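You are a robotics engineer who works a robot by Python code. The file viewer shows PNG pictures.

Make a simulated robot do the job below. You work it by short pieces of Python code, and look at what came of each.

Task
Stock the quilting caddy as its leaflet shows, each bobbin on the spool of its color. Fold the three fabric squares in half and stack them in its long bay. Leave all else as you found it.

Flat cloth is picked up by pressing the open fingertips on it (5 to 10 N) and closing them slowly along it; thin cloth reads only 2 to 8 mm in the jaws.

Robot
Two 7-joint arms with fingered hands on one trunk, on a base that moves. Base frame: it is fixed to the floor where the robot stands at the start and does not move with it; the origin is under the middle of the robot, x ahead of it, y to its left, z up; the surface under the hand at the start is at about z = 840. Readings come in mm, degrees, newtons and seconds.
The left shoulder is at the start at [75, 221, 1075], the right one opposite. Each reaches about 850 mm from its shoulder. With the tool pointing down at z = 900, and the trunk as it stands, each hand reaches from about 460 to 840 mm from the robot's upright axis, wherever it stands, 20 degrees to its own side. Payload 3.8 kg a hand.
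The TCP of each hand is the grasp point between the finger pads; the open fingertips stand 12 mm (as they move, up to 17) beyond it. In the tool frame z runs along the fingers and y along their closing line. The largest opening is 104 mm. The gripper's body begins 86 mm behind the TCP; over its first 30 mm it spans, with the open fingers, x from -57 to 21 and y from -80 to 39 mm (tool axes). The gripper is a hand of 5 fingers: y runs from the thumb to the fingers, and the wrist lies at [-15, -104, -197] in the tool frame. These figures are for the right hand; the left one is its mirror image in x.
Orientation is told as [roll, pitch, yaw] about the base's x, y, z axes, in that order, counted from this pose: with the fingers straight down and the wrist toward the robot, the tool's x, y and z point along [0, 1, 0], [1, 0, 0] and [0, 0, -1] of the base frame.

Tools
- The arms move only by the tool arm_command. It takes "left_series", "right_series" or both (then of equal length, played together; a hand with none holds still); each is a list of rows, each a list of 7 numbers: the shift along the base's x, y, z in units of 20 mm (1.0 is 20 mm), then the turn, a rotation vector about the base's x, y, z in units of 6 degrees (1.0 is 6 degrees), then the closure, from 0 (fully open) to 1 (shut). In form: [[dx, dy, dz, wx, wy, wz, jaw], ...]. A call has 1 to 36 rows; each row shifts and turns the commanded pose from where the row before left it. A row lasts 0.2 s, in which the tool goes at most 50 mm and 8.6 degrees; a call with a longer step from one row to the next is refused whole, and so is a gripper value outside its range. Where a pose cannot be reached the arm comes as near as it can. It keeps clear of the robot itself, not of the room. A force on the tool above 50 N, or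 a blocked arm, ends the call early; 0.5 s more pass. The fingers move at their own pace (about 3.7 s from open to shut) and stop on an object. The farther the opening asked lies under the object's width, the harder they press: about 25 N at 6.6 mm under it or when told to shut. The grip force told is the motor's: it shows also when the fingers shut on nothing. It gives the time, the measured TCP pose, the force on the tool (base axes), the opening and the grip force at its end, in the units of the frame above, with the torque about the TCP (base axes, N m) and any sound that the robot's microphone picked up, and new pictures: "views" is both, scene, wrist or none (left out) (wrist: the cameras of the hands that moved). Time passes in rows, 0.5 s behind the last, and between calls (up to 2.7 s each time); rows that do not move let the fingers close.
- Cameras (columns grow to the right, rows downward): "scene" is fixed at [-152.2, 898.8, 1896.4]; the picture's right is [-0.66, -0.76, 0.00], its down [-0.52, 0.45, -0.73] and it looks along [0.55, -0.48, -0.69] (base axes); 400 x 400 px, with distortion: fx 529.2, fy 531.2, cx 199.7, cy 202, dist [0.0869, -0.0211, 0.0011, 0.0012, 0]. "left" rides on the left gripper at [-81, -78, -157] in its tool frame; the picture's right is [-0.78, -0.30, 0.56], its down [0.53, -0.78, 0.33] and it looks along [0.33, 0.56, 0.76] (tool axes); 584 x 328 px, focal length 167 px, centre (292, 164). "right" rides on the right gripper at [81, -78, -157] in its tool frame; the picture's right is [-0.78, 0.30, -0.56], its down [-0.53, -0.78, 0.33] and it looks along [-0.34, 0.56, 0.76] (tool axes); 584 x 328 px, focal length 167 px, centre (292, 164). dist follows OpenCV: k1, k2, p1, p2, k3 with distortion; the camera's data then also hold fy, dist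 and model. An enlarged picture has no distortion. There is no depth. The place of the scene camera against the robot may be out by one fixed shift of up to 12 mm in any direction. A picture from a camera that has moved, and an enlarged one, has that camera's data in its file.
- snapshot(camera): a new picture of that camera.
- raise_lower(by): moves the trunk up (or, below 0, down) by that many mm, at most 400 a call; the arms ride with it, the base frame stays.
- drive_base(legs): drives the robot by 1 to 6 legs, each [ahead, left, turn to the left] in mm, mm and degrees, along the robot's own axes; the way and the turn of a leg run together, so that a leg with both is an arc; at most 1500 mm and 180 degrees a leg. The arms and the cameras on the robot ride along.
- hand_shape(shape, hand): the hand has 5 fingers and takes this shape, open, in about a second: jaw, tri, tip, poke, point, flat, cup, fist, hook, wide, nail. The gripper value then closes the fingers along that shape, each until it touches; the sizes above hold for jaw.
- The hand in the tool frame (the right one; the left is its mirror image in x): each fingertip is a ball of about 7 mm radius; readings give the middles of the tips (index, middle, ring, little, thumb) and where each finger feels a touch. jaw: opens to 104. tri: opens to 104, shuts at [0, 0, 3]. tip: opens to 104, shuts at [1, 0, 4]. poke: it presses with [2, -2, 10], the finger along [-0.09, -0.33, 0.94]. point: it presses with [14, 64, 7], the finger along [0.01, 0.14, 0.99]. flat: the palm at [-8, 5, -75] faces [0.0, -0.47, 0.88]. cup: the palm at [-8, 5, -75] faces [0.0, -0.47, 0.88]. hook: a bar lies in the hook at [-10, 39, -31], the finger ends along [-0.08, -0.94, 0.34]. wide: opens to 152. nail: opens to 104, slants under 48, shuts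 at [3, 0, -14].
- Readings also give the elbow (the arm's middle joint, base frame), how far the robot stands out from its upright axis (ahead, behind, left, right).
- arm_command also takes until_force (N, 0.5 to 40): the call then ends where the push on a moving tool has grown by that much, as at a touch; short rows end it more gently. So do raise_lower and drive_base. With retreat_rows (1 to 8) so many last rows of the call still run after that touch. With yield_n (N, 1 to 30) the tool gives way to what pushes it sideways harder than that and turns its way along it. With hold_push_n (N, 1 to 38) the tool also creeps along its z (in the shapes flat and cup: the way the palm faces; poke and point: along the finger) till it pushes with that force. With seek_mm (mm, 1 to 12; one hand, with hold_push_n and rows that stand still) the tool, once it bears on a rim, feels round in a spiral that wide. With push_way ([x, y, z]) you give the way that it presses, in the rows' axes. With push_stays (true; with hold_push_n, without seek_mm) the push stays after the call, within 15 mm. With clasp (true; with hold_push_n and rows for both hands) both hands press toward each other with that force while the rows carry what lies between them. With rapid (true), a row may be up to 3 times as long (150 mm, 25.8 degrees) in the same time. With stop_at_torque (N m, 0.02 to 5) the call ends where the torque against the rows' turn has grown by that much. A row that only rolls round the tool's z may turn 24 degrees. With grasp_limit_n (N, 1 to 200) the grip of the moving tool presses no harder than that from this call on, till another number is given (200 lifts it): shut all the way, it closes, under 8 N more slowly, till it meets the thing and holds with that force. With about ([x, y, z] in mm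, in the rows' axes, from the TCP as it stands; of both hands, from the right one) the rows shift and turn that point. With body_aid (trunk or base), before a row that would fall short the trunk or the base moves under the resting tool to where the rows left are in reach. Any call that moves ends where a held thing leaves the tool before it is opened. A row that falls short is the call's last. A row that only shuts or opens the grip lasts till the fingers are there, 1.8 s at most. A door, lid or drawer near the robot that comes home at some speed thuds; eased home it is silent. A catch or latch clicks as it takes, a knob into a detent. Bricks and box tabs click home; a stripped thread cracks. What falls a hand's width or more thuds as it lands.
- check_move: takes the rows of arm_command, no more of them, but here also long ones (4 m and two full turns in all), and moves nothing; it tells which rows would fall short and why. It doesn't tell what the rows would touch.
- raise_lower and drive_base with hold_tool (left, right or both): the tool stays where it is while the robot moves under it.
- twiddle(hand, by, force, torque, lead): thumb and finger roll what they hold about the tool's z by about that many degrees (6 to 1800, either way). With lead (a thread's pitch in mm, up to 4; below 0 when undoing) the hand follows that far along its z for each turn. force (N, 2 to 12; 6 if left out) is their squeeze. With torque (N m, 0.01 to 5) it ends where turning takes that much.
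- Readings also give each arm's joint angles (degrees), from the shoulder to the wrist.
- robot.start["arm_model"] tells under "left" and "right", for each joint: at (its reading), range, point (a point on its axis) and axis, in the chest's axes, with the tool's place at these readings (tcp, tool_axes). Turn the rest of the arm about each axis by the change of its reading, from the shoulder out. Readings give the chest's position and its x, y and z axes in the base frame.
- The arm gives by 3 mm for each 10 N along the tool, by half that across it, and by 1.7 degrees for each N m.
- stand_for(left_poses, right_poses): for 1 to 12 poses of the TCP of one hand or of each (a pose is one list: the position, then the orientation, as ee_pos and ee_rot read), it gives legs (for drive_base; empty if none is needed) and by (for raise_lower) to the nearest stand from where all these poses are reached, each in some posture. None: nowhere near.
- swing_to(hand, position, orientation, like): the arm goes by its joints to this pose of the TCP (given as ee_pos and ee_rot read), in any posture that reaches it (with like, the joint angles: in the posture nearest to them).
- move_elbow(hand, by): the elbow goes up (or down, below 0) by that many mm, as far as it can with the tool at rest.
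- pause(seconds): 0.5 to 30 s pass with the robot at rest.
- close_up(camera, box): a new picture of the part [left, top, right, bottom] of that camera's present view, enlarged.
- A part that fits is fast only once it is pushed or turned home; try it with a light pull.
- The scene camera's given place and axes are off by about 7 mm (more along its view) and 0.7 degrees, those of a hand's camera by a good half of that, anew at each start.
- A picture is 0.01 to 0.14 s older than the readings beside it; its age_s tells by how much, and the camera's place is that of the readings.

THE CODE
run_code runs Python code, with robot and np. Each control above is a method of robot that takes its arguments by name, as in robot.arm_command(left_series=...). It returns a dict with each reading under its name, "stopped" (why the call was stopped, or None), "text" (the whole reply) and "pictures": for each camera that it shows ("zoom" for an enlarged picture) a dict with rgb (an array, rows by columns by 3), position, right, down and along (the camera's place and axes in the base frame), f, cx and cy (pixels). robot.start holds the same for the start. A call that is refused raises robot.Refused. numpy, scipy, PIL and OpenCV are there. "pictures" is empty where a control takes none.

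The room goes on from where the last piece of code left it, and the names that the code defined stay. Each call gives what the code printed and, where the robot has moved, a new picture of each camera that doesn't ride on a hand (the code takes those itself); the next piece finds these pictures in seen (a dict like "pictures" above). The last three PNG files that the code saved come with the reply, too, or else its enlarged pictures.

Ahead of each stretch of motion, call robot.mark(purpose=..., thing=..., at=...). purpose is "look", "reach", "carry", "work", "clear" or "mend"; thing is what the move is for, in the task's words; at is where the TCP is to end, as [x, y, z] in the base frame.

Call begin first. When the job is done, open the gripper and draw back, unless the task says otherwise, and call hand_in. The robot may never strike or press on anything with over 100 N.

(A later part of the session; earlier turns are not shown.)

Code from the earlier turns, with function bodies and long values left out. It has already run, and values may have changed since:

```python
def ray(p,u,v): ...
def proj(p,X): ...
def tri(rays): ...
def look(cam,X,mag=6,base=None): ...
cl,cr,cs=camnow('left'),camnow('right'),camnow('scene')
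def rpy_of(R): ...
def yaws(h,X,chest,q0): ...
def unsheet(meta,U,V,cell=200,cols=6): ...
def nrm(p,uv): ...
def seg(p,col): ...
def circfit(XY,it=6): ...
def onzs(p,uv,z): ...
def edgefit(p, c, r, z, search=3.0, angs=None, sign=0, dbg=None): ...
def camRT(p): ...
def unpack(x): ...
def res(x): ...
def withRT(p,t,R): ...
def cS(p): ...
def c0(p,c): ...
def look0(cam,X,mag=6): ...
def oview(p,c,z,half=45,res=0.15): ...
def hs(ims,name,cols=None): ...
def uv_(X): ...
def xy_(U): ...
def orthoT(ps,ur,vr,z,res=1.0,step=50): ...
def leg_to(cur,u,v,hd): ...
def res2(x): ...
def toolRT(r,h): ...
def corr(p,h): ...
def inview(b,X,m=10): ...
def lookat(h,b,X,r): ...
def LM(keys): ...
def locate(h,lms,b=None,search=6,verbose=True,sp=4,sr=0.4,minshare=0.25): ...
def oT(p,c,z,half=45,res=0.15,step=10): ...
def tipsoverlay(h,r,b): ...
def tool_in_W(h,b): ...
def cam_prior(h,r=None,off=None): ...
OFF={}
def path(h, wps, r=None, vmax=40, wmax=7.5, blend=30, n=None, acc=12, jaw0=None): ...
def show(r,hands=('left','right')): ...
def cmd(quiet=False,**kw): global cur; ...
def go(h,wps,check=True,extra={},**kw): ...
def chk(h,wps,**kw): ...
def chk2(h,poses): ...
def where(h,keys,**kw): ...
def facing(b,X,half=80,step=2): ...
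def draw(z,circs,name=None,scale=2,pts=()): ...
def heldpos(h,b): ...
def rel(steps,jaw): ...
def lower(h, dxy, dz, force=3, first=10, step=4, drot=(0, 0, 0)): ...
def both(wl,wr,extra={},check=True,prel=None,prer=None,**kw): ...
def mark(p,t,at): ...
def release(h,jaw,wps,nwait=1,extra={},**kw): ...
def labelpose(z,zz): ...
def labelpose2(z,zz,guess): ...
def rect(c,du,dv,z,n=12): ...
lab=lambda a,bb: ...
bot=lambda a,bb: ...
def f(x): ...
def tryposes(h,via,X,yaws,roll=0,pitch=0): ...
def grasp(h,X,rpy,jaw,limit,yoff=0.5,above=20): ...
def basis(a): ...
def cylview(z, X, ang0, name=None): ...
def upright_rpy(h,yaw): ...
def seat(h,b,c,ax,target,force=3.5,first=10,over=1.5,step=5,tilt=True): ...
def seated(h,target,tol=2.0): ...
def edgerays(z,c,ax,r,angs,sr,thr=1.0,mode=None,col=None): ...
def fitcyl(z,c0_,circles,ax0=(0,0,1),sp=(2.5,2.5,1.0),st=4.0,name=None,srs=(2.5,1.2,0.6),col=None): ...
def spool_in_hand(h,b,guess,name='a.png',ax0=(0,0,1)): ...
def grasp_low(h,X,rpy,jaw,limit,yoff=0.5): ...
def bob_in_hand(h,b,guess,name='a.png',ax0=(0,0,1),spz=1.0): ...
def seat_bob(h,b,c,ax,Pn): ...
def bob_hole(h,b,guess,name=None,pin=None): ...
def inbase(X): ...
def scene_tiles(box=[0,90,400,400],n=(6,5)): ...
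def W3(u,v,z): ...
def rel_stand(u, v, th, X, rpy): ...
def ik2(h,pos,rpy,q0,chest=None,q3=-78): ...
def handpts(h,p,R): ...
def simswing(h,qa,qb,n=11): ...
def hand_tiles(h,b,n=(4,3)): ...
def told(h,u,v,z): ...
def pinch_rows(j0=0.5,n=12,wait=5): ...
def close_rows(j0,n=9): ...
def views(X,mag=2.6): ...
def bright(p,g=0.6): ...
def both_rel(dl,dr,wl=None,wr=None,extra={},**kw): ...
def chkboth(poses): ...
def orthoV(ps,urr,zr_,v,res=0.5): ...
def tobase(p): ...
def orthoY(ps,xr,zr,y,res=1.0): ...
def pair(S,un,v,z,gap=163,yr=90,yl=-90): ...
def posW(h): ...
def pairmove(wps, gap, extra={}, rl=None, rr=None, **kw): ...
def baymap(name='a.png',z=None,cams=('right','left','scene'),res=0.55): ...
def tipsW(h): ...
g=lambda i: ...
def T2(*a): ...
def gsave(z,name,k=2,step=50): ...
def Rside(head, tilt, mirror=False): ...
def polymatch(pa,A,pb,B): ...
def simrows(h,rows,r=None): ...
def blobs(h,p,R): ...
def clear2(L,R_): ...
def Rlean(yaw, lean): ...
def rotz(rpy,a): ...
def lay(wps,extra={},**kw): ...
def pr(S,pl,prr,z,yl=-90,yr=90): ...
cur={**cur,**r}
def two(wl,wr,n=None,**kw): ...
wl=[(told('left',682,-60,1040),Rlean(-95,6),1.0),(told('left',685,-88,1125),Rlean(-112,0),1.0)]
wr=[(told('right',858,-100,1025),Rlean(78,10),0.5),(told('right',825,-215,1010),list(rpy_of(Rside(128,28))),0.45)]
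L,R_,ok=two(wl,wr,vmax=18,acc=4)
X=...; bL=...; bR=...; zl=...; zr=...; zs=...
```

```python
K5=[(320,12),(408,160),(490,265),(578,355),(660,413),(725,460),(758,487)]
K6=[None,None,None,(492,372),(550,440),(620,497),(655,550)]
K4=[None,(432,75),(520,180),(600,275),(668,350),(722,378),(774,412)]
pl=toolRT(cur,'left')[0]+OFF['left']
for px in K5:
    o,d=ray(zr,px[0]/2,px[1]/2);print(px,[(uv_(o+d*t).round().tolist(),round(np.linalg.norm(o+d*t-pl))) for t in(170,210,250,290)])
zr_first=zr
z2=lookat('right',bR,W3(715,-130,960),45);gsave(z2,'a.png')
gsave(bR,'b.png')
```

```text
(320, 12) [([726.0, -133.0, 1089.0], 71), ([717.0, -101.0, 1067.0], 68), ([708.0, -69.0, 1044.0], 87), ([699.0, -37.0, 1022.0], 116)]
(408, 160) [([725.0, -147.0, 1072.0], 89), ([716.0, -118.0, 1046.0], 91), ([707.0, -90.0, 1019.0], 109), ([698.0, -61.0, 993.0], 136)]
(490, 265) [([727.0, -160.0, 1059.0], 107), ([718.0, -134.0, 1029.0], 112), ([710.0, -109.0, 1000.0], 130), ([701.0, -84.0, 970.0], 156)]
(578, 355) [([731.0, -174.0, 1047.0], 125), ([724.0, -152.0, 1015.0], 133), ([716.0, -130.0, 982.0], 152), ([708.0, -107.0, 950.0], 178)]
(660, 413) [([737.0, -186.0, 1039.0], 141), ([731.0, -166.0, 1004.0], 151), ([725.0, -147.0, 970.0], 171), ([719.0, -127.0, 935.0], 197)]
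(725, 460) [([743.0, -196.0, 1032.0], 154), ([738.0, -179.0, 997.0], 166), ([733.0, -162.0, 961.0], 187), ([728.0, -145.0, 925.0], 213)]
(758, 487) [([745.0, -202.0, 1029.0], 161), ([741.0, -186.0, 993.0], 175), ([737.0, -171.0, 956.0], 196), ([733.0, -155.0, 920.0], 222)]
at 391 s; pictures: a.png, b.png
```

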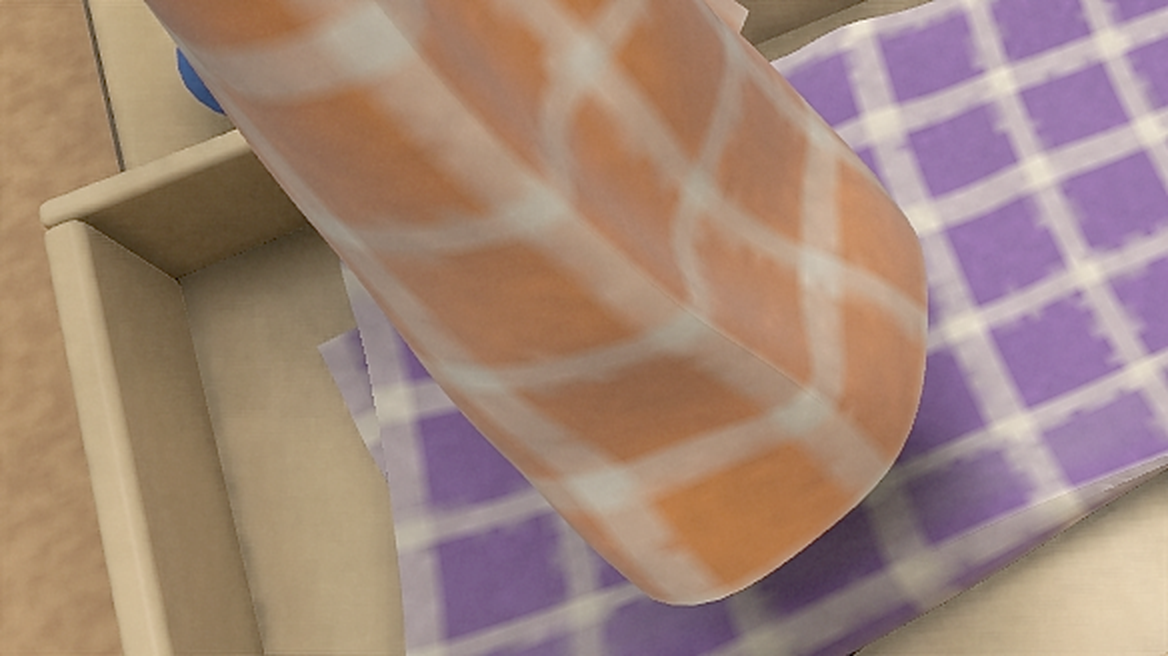

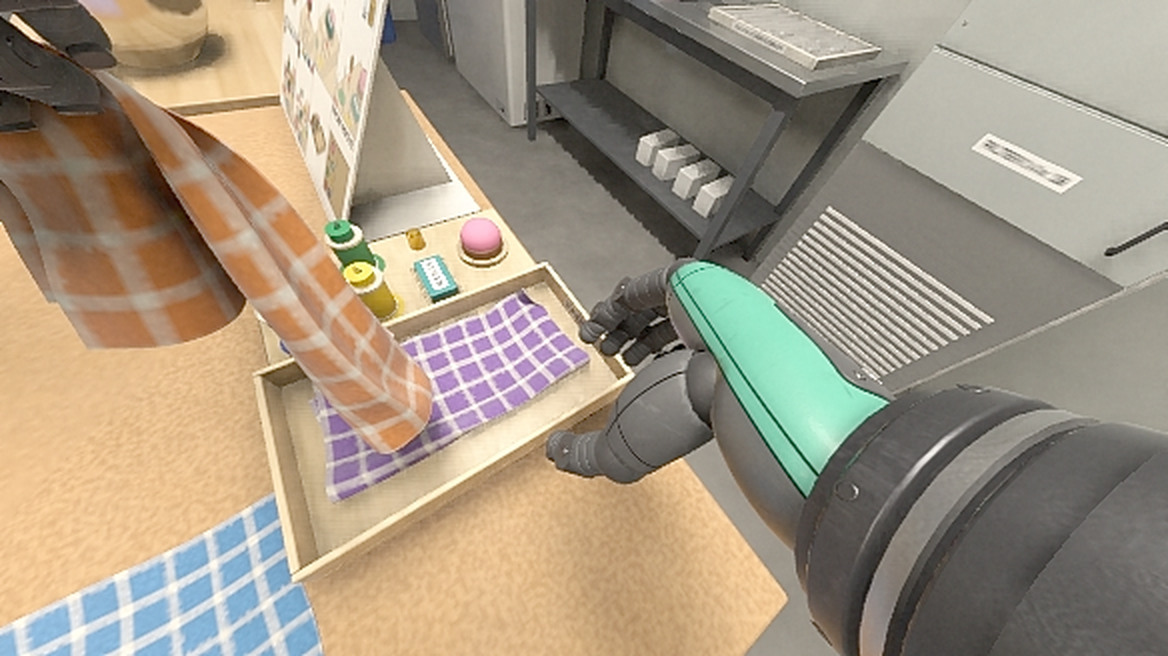

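```python
z2a=z2
Rg=list(rpy_of(Rside(117,60)))
mark('mend','orange fabric square',W3(757,-198,975))
r=go('right',[(told('right',757,-198,975),Rg,0.35)],vmax=16,acc=4)
print(tipsW('right'))
bR=cam_prior('right');bL=cam_prior('left')
z2=lookat('right',bR,W3(722,-140,955),48);gsave(z2,'a.png')
zl=lookat('left',bL,W3(722,-130,955),75);gsave(zl,'b.png')
zs=cS(look('scene',W3(722,-130,960),5,cS(cs)));gsave(zs,'c.png')
print(uv_(np.array(bR['position'])))
```

```text
t 392.7 stopped None {}
  right [786.8, 21.9, 973.8] [59.8, -0.3, 43.2] F [-0.1, -0.2, 0.0] open 68.4 grip 0.0 elbow [514.2, -251.0, 1012.2] q [73.3, 58.5, -46.0, 67.1, 132.6, -80.3, -3.8]
  * right joints allow a turn about the tool's z of: [110.0, -50.0]
[[ 788.94 -174.18  978.28]
 [ 793.09 -181.54  963.99]
 [ 800.16 -190.87  951.15]
 [ 809.56 -206.65  944.93]
 [ 719.25 -214.03  972.87]]
[ 727.43 -319.48 1121.99]
at 397 s; pictures: scene, a.png, b.png, c.png
```

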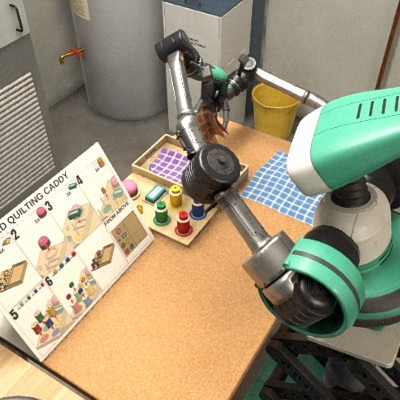

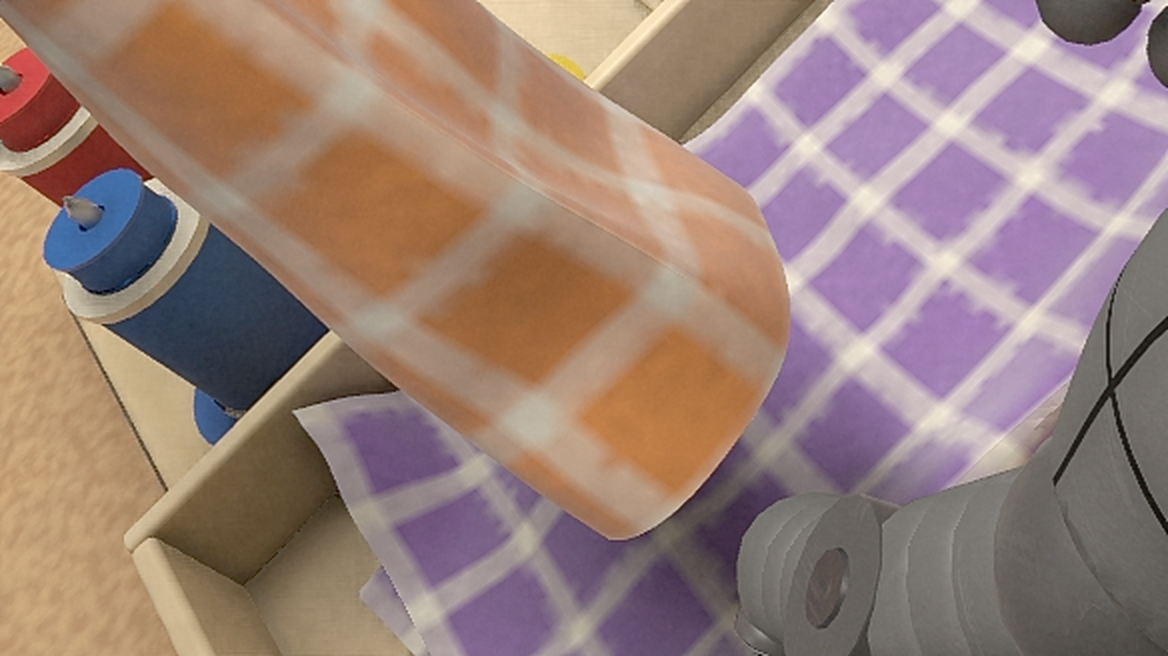

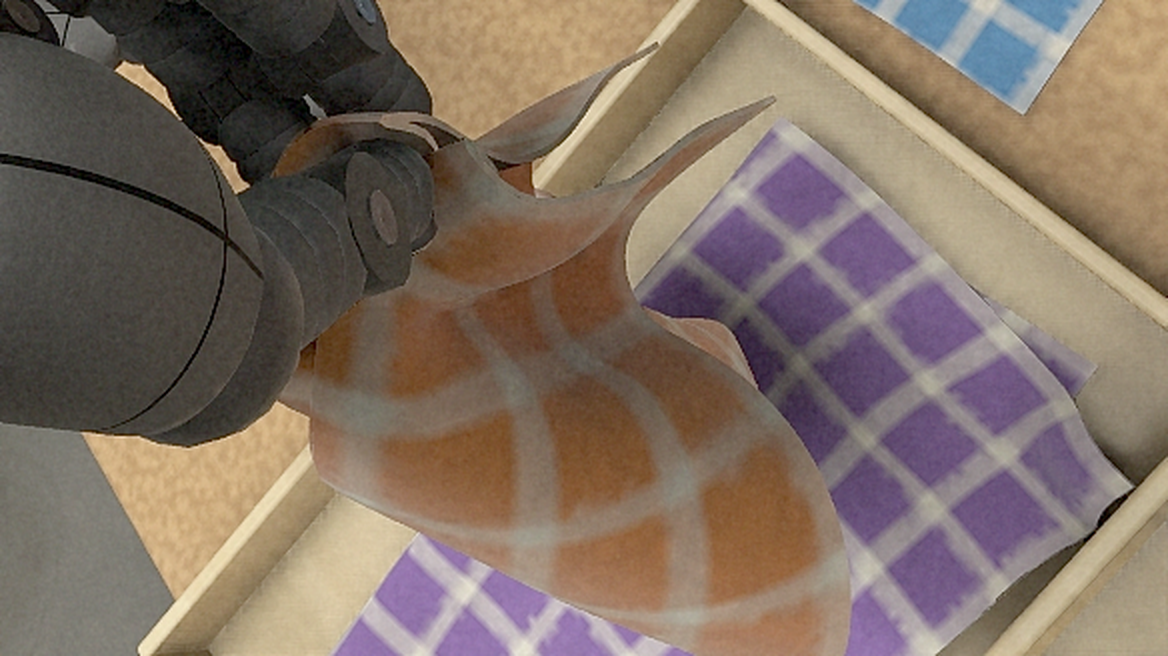

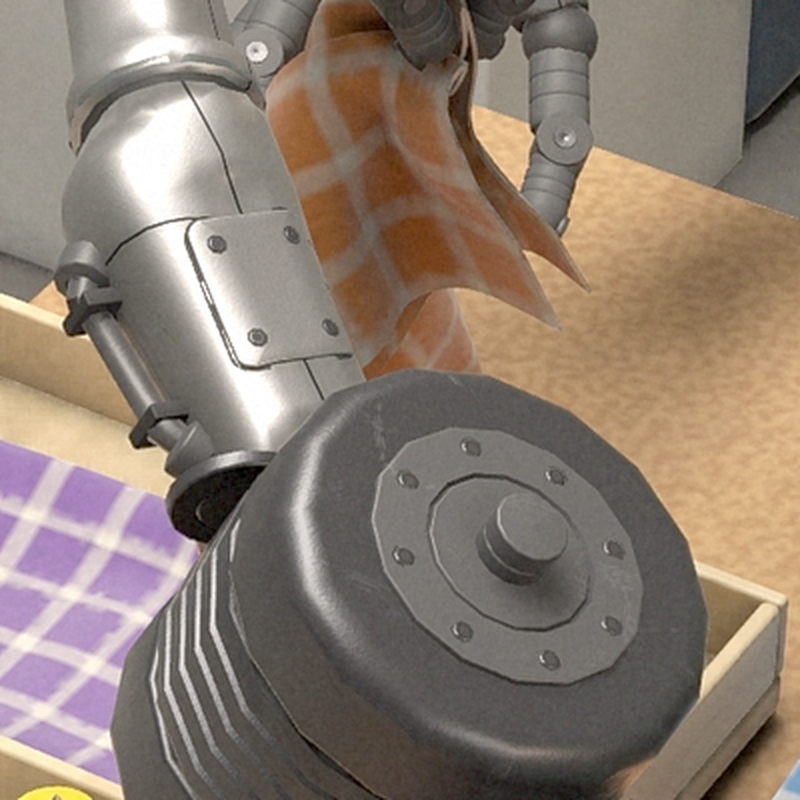

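```python
P={}
for k,a,b in(('k5r1',(808,415),(668,293)),('k5r2',(685,335),(518,207)),('k5r3',(540,213),(350,100)),('k6r1',(605,490),(528,420)),('k6r2',(478,380),(378,322)),('k6r3',(350,245),(228,203)),('k4r1',(820,272),(645,195)),('k4r2',(697,190),(508,130)),('k4r3',(585,60),(362,18)),('k5e',(875,480),(772,365)),('k6e',(715,598),(660,520)),('k4e',(925,322),(765,230)),('k3r1',(822,145),(618,115))):
    o=tri([ray(z2a,a[0]/2,a[1]/2),ray(z2,b[0]/2,b[1]/2)]);P[k]=uv_(o[0]);print(k,P[k].round(1),round(o[1][0],1))
for a,b in(('k5r1','k5r2'),('k5r2','k5r3'),('k5r1','k6r1'),('k5r1','k4r1'),('k5r2','k6r2'),('k5r2','k4r2'),('k6r1','k6r2'),('k4r1','k4r2'),('k5e','k5r1'),('k4r1','k3r1')):print(a,b,round(np.linalg.norm(P[a]-P[b]),1))
```

```text
k5r1 [ 730.8 -159.   959.7] 0.3
k5r2 [ 725.6 -154.   984. ] 0.3
k5r3 [ 721.2 -145.  1006.1] 0.2
k6r1 [ 707.1 -155.5  959. ] 0.0
k6r2 [ 703.9 -145.5  979.8] 0.1
k6r3 [ 702.7 -135.9 1001.3] 0.1
k4r1 [ 738.4 -137.9  955.5] 0.1
k4r2 [ 731.4 -130.3  975.3] 0.1
k4r3 [ 728.9 -122.2  998.8] 0.2
k5e [ 733.1 -163.5  940.2] 0.2
k6e [ 709.7 -167.8  940.4] 0.6
k4e [ 746.9 -144.   939. ] 0.1
k3r1 [ 745.  -115.9  951.2] 0.0
k5r1 k5r2 25.3
k5r2 k5r3 24.3
k5r1 k6r1 24.0
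k5r1 k4r1 22.8
k5r2 k6r2 23.7
k5r2 k4r2 25.9
k6r1 k6r2 23.4
k4r1 k4r2 22.3
k5e k5r1 20.1
k4r1 k3r1 23.4
at 397 s; pictures: none, as the robot has not moved
```

```python
Rg=list(rpy_of(Rside(121,60)))
mark('mend','orange fabric square',W3(726,-146,961))
r=go('right',[(told('right',726,-146,961),Rg,0.45)],vmax=12,acc=4)
print(tipsW('right'))
bR=cam_prior('right');bL=cam_prior('left')
z3=lookat('right',bR,W3(722,-145,960),42);gsave(z3,'a.png')
t,R=toolRT(cur,'right');t=t+OFF['right']
for k in('k5r1','k5r2','k6r1','k6r2','k4r1','k4r2','k3r1','k5e'):print(k,(R.T@(xy_(P[k])-t)).round(1),(proj(z3,xy_(P[k])[None])*2).round())
```

```text
t 399.4 stopped None {}
  right [742.7, 62.3, 959.0] [60.3, 0.1, 47.2] F [0.1, -0.1, 0.0] open 58.5 grip 0.1 elbow [500.9, -263.0, 1004.9] q [68.4, 61.2, -47.2, 79.7, 134.9, -74.0, -2.1]
  * right joints allow a turn about the tool's z of: [120.0, -70.0]
[[ 753.42 -122.8   963.95]
 [ 757.77 -129.13  949.1 ]
 [ 764.52 -140.24  935.79]
 [ 775.2  -153.22  929.84]
 [ 692.58 -163.11  958.7 ]]
k5r1 [ -7.4  -2.3 -11.1] [[682. 298.]]
k5r2 [ 17.1  -4.2 -17.1] [[537. 193.]]
k6r1 [ -0.5 -20.8   2.4] [[521. 434.]]
k6r2 [ 22.7 -18.5   1. ] [[367. 317.]]
k4r1 [-3.9 15.1  3.3] [[631. 187.]]
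k4r2 [18.3 13.   2.2] [[491. 108.]]
k3r1 [ 0.  32.  18.9] [[581.  98.]]
k5e [-26.8  -2.6  -5.9] [[776. 385.]]
at 401 s; pictures: scene, a.png
```

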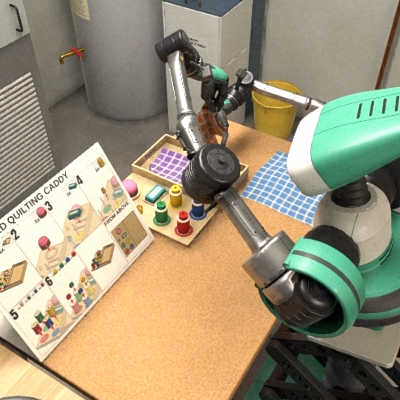

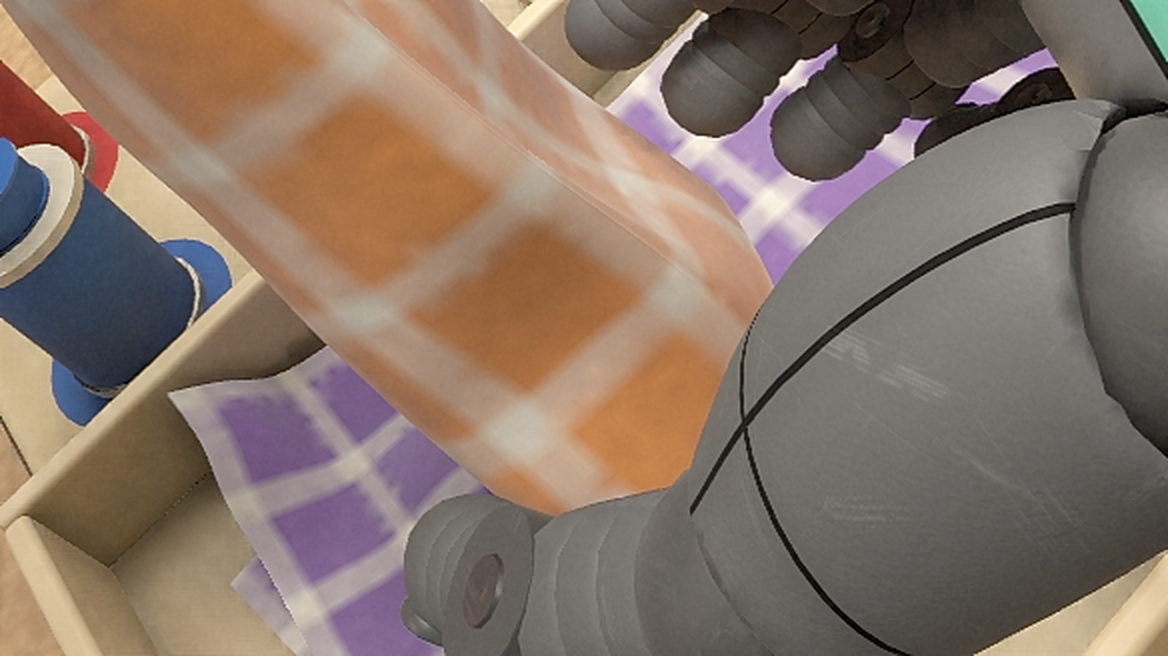

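```python
d=R@np.array([0,-1.5,5.0])/4
rows=rel([d]*4+[(0,0,0)]*4,1.0)
r=cmd(right_series=rows,grasp_limit_n=12)
print(cur['right_fingertips'])
bR=cam_prior('right')
z3=lookat('right',bR,W3(722,-145,960),42);gsave(z3,'a.png')
```

```text
t 406.6 stopped None {}
  right [738.0, 64.5, 956.9] [60.3, 0.1, 47.2] F [0.0, -0.1, 0.0] open 0.0 grip 0.1 elbow [498.0, -265.0, 1005.1] q [67.6, 61.8, -47.1, 81.3, 135.0, -73.0, -1.9]
  * left_mean force: [-0.06, 0.75, 0.49]
  * right_mean force: [-0.01, -0.21, 0.02]
  * right joints allow a turn about the tool's z of: [120.0, -70.0]
[[6.3, 4.6, 4.7], [-10.8, 7.8, 4.3], [-27.9, 5.9, 1.2], [-42.9, 9.9, -11.0], [-0.2, -10.9, 4.0]]
at 408 s; pictures: scene, a.png
```

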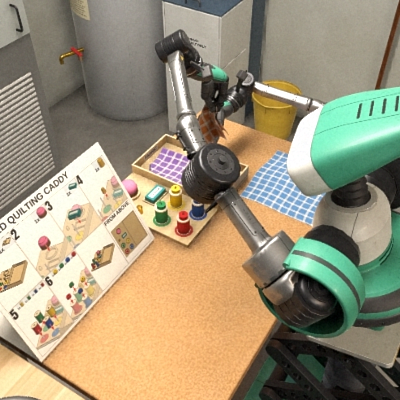

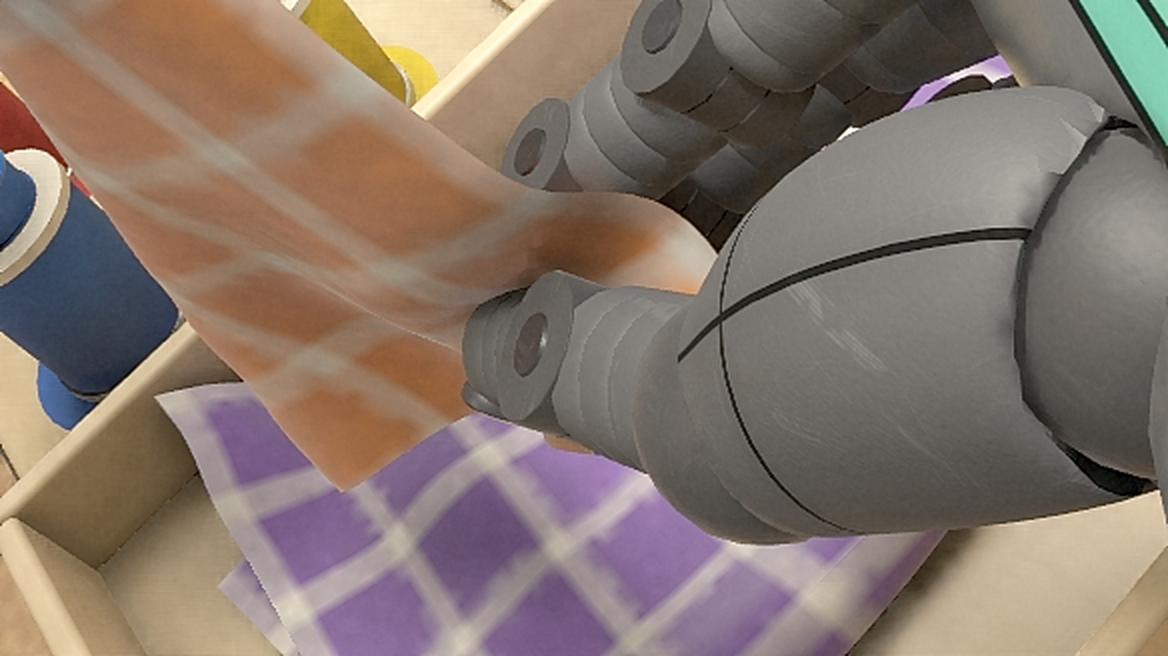

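```python
r=robot.pause(seconds=0.5);cur={**cur,**r};show(r)
print(cur['right_fingertips'],r.get('right_touch'))
```

```text
t 411.4 stopped None {}
  left [678.9, 108.4, 1127.8] [0.1, 0.0, -95.5] F [-0.2, 0.7, 0.2] open 1.2 grip 20.2 elbow [428.9, 354.0, 1213.0] q [131.1, -9.2, -91.9, 36.9, -35.1, 89.2, 122.2]
  right [738.0, 64.5, 956.9] [60.3, 0.1, 47.2] F [0.0, 0.0, 0.1] open 0.0 grip 12.1 elbow [498.0, -265.0, 1005.1] q [67.6, 61.8, -47.1, 81.3, 135.0, -73.1, -1.9]
  * left_mean force: [-0.14, 0.77, 0.35]
  * right_mean force: [0.06, -0.17, 0.14]
[[5.2, 3.1, 3.9], [-9.8, 2.8, 3.8], [-27.9, 0.2, -0.9], [-43.0, 2.0, -12.1], [-0.5, -8.1, 4.0]] None
at 412 s; pictures: scene
```

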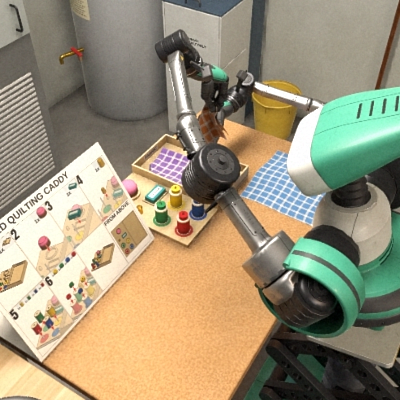

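```python
wl=[(told('left',680,-78,1092),Rlean(-104,3),1.0),(told('left',677,-52,1003),Rlean(-90,6),1.0)]
wr=[(told('right',812,-142,1005),list(rpy_of(Rside(140,22))),1.0),(told('right',864,-48,1012),Rlean(90,13),1.0)]
L,R_,ok=two(wl,wr,vmax=16,acc=4,wmax=6)
print(clear2(L,R_))
```

```text
20 clear 41 gap 151 188 every row is in reach
[(97, 172), (96, 171), (91, 168), (83, 163), (75, 158), (68, 153), (65, 151), (64, 152), (62, 154), (58, 156), (54, 158), (51, 159), (47, 160), (44, 162), (42, 166), (41, 170), (41, 175), (41, 180), (41, 184), (42, 187), (42, 188)]
at 415 s; pictures: scene
```

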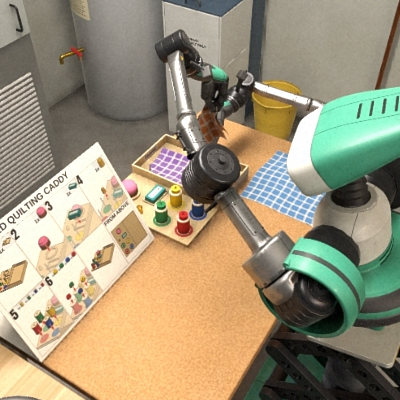

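```python
mark('carry','orange fabric square',W3(677,-52,1003))
r=cmd(left_series=L,right_series=R_)
print(posW('left'),posW('right'),cur['right_fingertips'])
bR=cam_prior('right');bL=cam_prior('left')
X=W3(775,-50,920)
zr=lookat('right',bR,X,135);zl=lookat('left',bL,X,135);zs=cS(look('scene',W3(775,-50,930),4,cS(cs)))
gsave(zr,'a.png');gsave(zl,'b.png');gsave(zs,'c.png')
```

```text
t 420.2 stopped None {}
  left [660.5, 140.9, 1006.5] [5.7, -0.1, -74.3] F [0.1, 1.1, 0.7] open 0.9 grip 20.5 elbow [397.9, 476.0, 1214.9] q [132.6, 15.4, -105.0, 87.3, -48.1, 50.1, 149.0]
  right [847.7, 195.7, 1010.7] [-13.3, 0.2, 106.2] F [0.0, -0.4, -0.1] open 0.0 grip 12.4 elbow [587.1, -78.9, 1090.9] q [102.4, 23.7, -58.8, 49.4, 97.7, -86.5, -67.8]
  * left joints allow a turn about the tool's z of: [80.0, -30.0]
  * right joints allow a turn about the tool's z of: [100.0, -10.0]
[ 676.6   -51.66 1003.81] [ 864.08  -47.72 1012.28] [[6.2, 4.6, 3.8], [-11.1, 4.7, 4.0], [-27.9, 0.2, -0.9], [-43.0, 2.0, -12.1], [-0.5, -8.1, 4.0]]
at 421 s; pictures: scene, a.png, b.png, c.png
```

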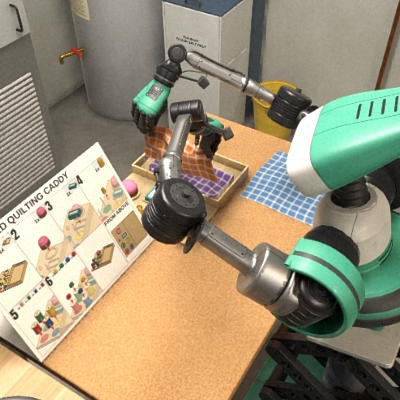

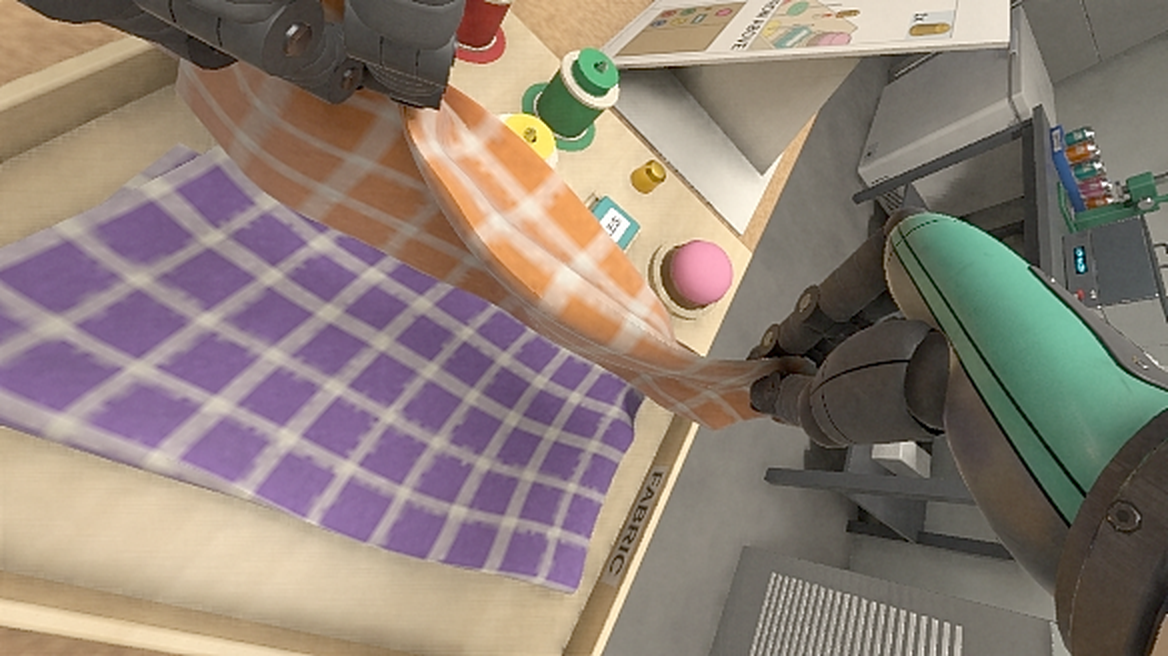

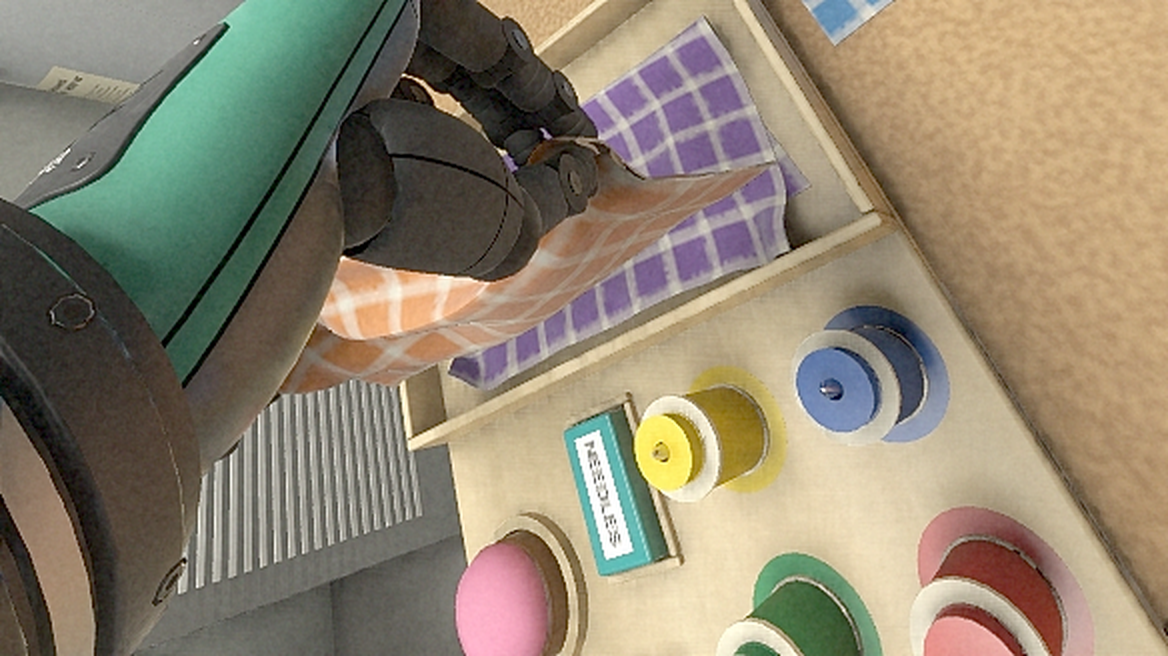

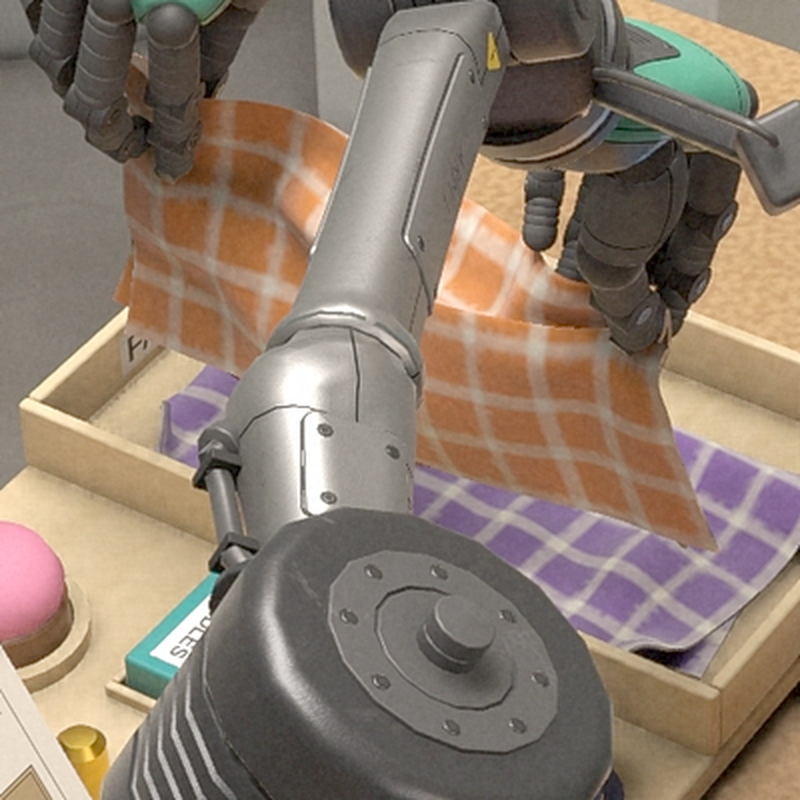

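```python
print('near top');T2((zl,773,163),(zs,716,549))
print('near bottom');T2((zr,178,90),(zs,685,545))
print('far top');T2((zl,398,384),(zs,130,333))
print('far bottom');T2((zr,712,430),(zs,116,298))
polymatch(zs,[(180,355),(235,375),(420,465),(500,490),(600,520)],zl,[(398,384),(440,360),(510,335),(570,300),(620,262),(690,215),(773,163)])
```

```text
near top
[641.59 -45.19 922.59] ([1.3596161070514172, 1.3596161070515358],)
near bottom
[656.42 -50.56 914.1 ] ([1.8309469926776738, 1.830946992677607],)
far top
[893.36 -46.45 908.99] ([0.8934368951860937, 0.8934368951860209],)
far bottom
[905.49 -51.7  920.48] ([2.967425136868014, 2.9674251368682127],)
(180, 355) [421. 371.] [870.5 -45.8 909.9] 0.0
(235, 375) [448. 357.] [844.8 -44.4 912.5] 0.1
(420, 465) [567. 302.] [762.2 -40.8 909.6] 0.0
(500, 490) [615. 266.] [730.9 -44.5 909.4] 0.0
(600, 520) [680. 222.] [690.7 -46.7 912.3] 0.0
at 421 s; pictures: none, as the robot has not moved
```

```python
LF=Rlean(-90,3)
wl=[(told('left',679,-31,975),Rlean(-90,5),1.0),(told('left',679,-37,957),Rlean(-90,5),1.0),(told('left',679,-61,941),Rlean(-90,4),1.0),(told('left',679,-119,885),LF,1.0)]
wr=[(told('right',866,-29,984),Rlean(90,12),1.0),(told('right',866,-35,966),Rlean(90,12),1.0),(told('right',866,-61,949),Rlean(90,11),1.0),(told('right',866,-128,885),Rlean(89,9),1.0)]
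L,R_,ok=two(wl,wr,vmax=12,acc=4,blend=7)
if ok:
    mark('carry','orange fabric square',W3(679,-119,885))
    r=cmd(left_series=L,right_series=R_)
    print(posW('left'),posW('right'))
    baymap('a.png')
    zs=cS(look('scene',W3(775,-100,880),4,cS(cs)));gsave(zs,'b.png')
    bR=cam_prior('right');bL=cam_prior('left')
    hs([g(lookat(h,b_,toolRT(cur,h)[0]+OFF[h],70)['rgb']) for h,b_ in(('right',bR),('left',bL))],'c.png',2)
```

```text
18 clear 41 gap 187 188 every row is in reach
t 425.5 stopped None {}
  left [681.9, 77.3, 887.6] [3.2, -0.2, -73.5] F [-0.1, 0.7, 0.7] open 0.9 grip 19.9 elbow [442.2, 418.8, 1160.1] q [120.8, 2.0, -110.9, 78.2, -52.4, 39.8, 150.2]
  right [871.9, 118.4, 883.3] [-8.8, -0.3, 105.1] F [-0.1, -0.1, 0.0] open 0.0 grip 11.8 elbow [580.9, -109.0, 1038.0] q [90.6, 29.4, -58.3, 44.6, 98.9, -84.0, -80.3]
  * left joints allow a turn about the tool's z of: [50.0, -30.0]
  * right joints allow a turn about the tool's z of: [200.0, -10.0]
[ 679.33 -118.71  884.91] [ 865.67 -128.71  884.88]
at 425 s; pictures: scene, a.png, b.png, c.png
```

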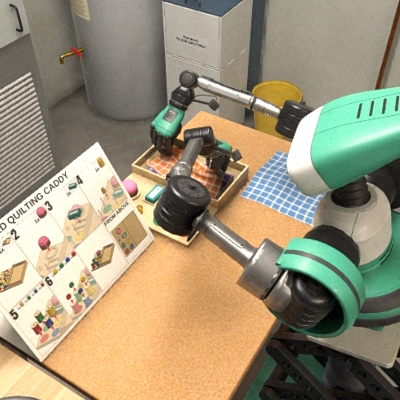

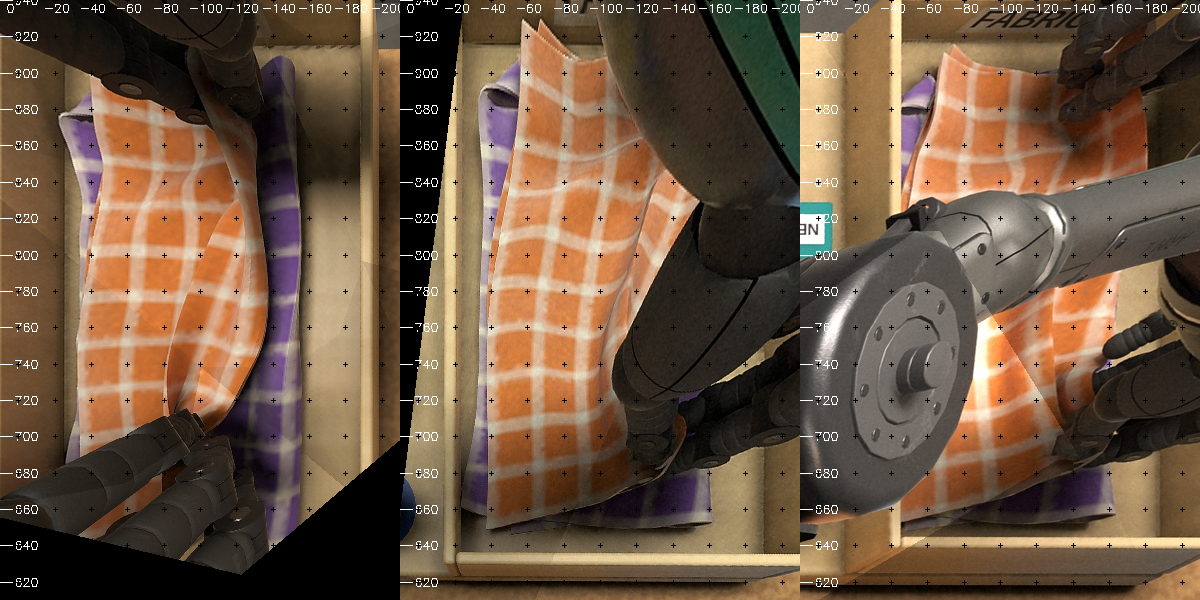

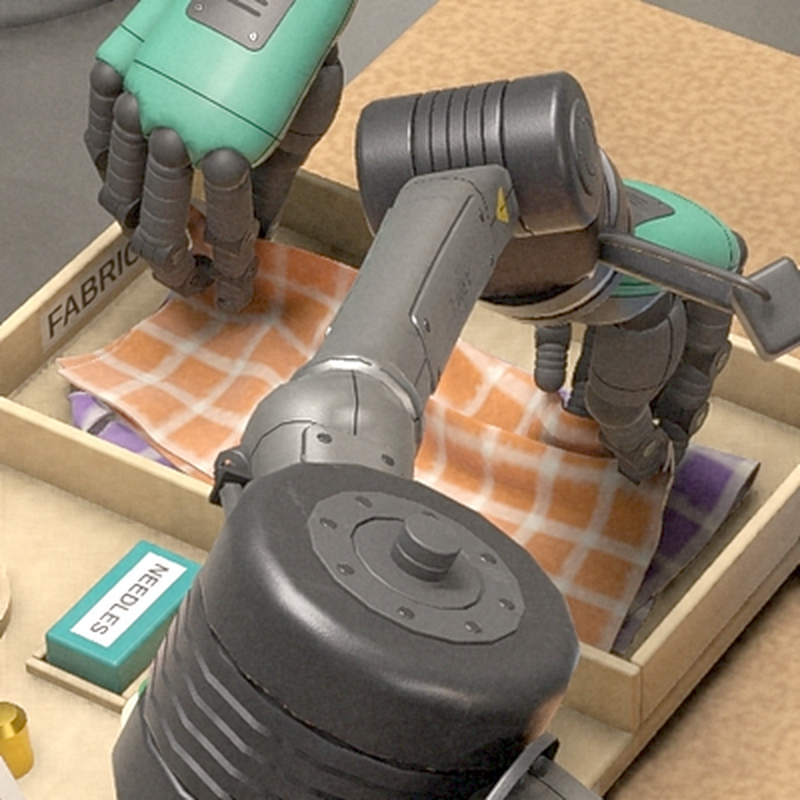

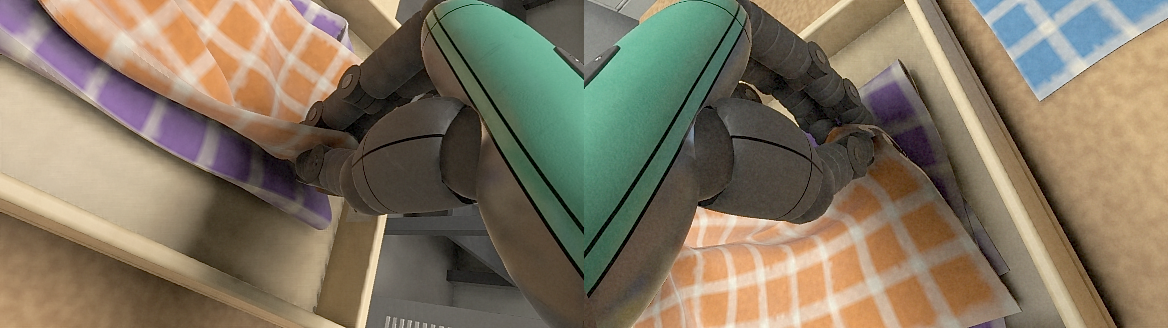

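```python
mark('clear','orange fabric square',W3(679,-147,956))
steps=[(0,0,0),(0,0,0),(0,-1,0),(0,-4,1),(0,-7,3),(0,-8,6),(0,-6,10),(0,-3,15),(0,0,17),(0,0,13),(0,0,6)]
L=rel([xy_(s) for s in steps],0.68);R_=[list(x) for x in L]
t=robot.check_move(left_series=L,right_series=R_)['text'];print(t[:100])
r=cmd(left_series=L,right_series=R_)
print(posW('left'),posW('right'))
baymap('a.png')
zs=cS(look('scene',W3(775,-100,870),4,cS(cs)));gsave(zs,'b.png')
```

```text
every row is in reach
left fingertips at the last pose, as now bent (base frame): [[688.0, 39.0, 953
t 428.8 stopped None {}
  left [689.6, 49.0, 958.5] [3.1, 0.1, -73.5] F [0.2, 0.9, 0.4] open 33.9 grip 0.2 elbow [446.9, 398.1, 1159.0] q [119.8, -2.0, -98.1, 69.9, -59.4, 52.6, 155.0]
  right [880.4, 90.4, 954.3] [-8.7, -0.3, 105.0] F [0.2, -0.4, 0.2] open 33.3 grip 0.0 elbow [585.0, -106.0, 1075.8] q [98.8, 28.8, -56.8, 38.2, 98.6, -92.1, -81.1]
  * left joints allow a turn about the tool's z of: [40.0, -10.0]
  * right joints allow a turn about the tool's z of: [200.0, -10.0]
[ 678.8  -148.03  955.81] [ 865.99 -157.97  955.88]
at 429 s; pictures: scene, a.png, b.png
```

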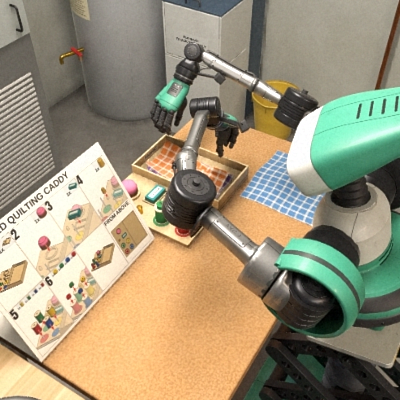

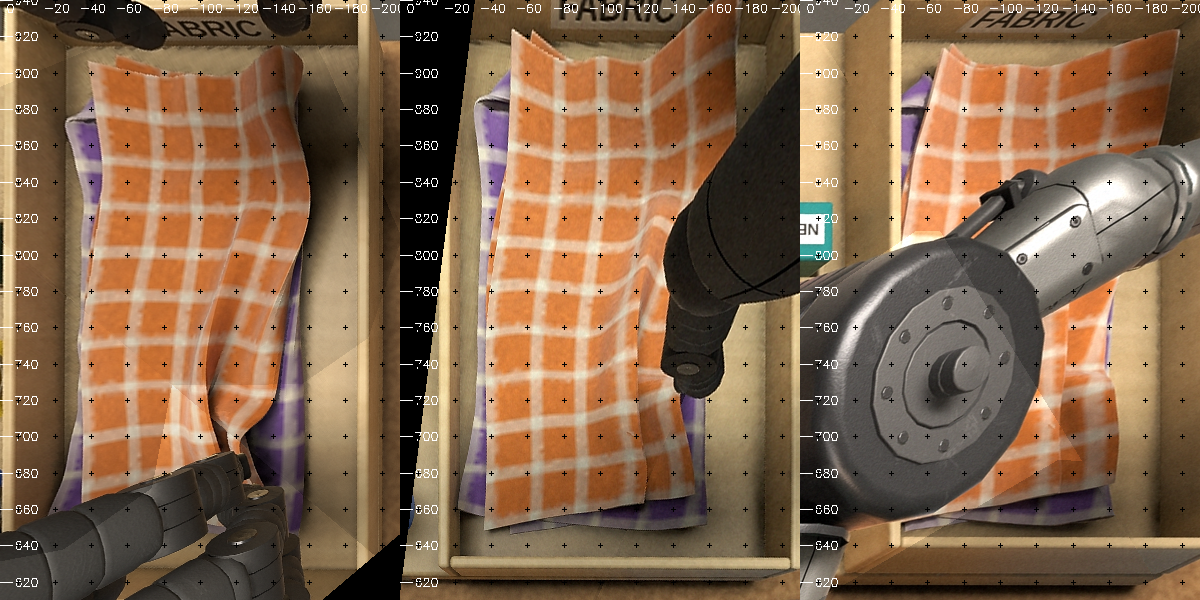

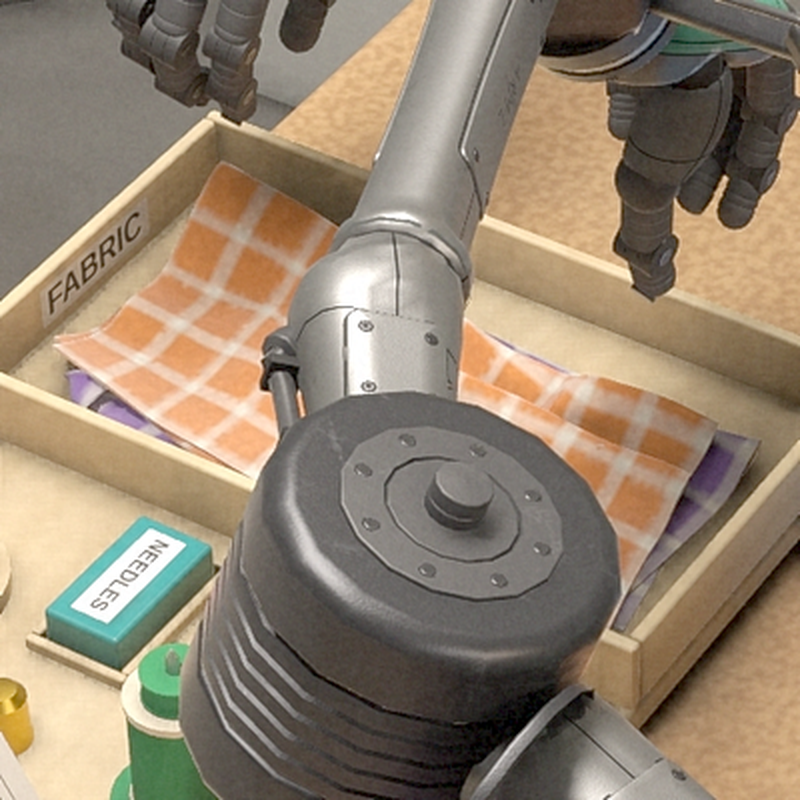

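```python
bR=cam_prior('right');bL=cam_prior('left')
zr=lookat('right',bR,W3(780,-125,875),130);zl=lookat('left',bL,W3(690,-120,875),60);zs=cS(look('scene',W3(700,-120,875),6,cS(cs)))
gsave(zr,'a.png');gsave(zl,'b.png');gsave(zs,'c.png')
```

```text
at 429 s; pictures: a.png, b.png, c.png
```

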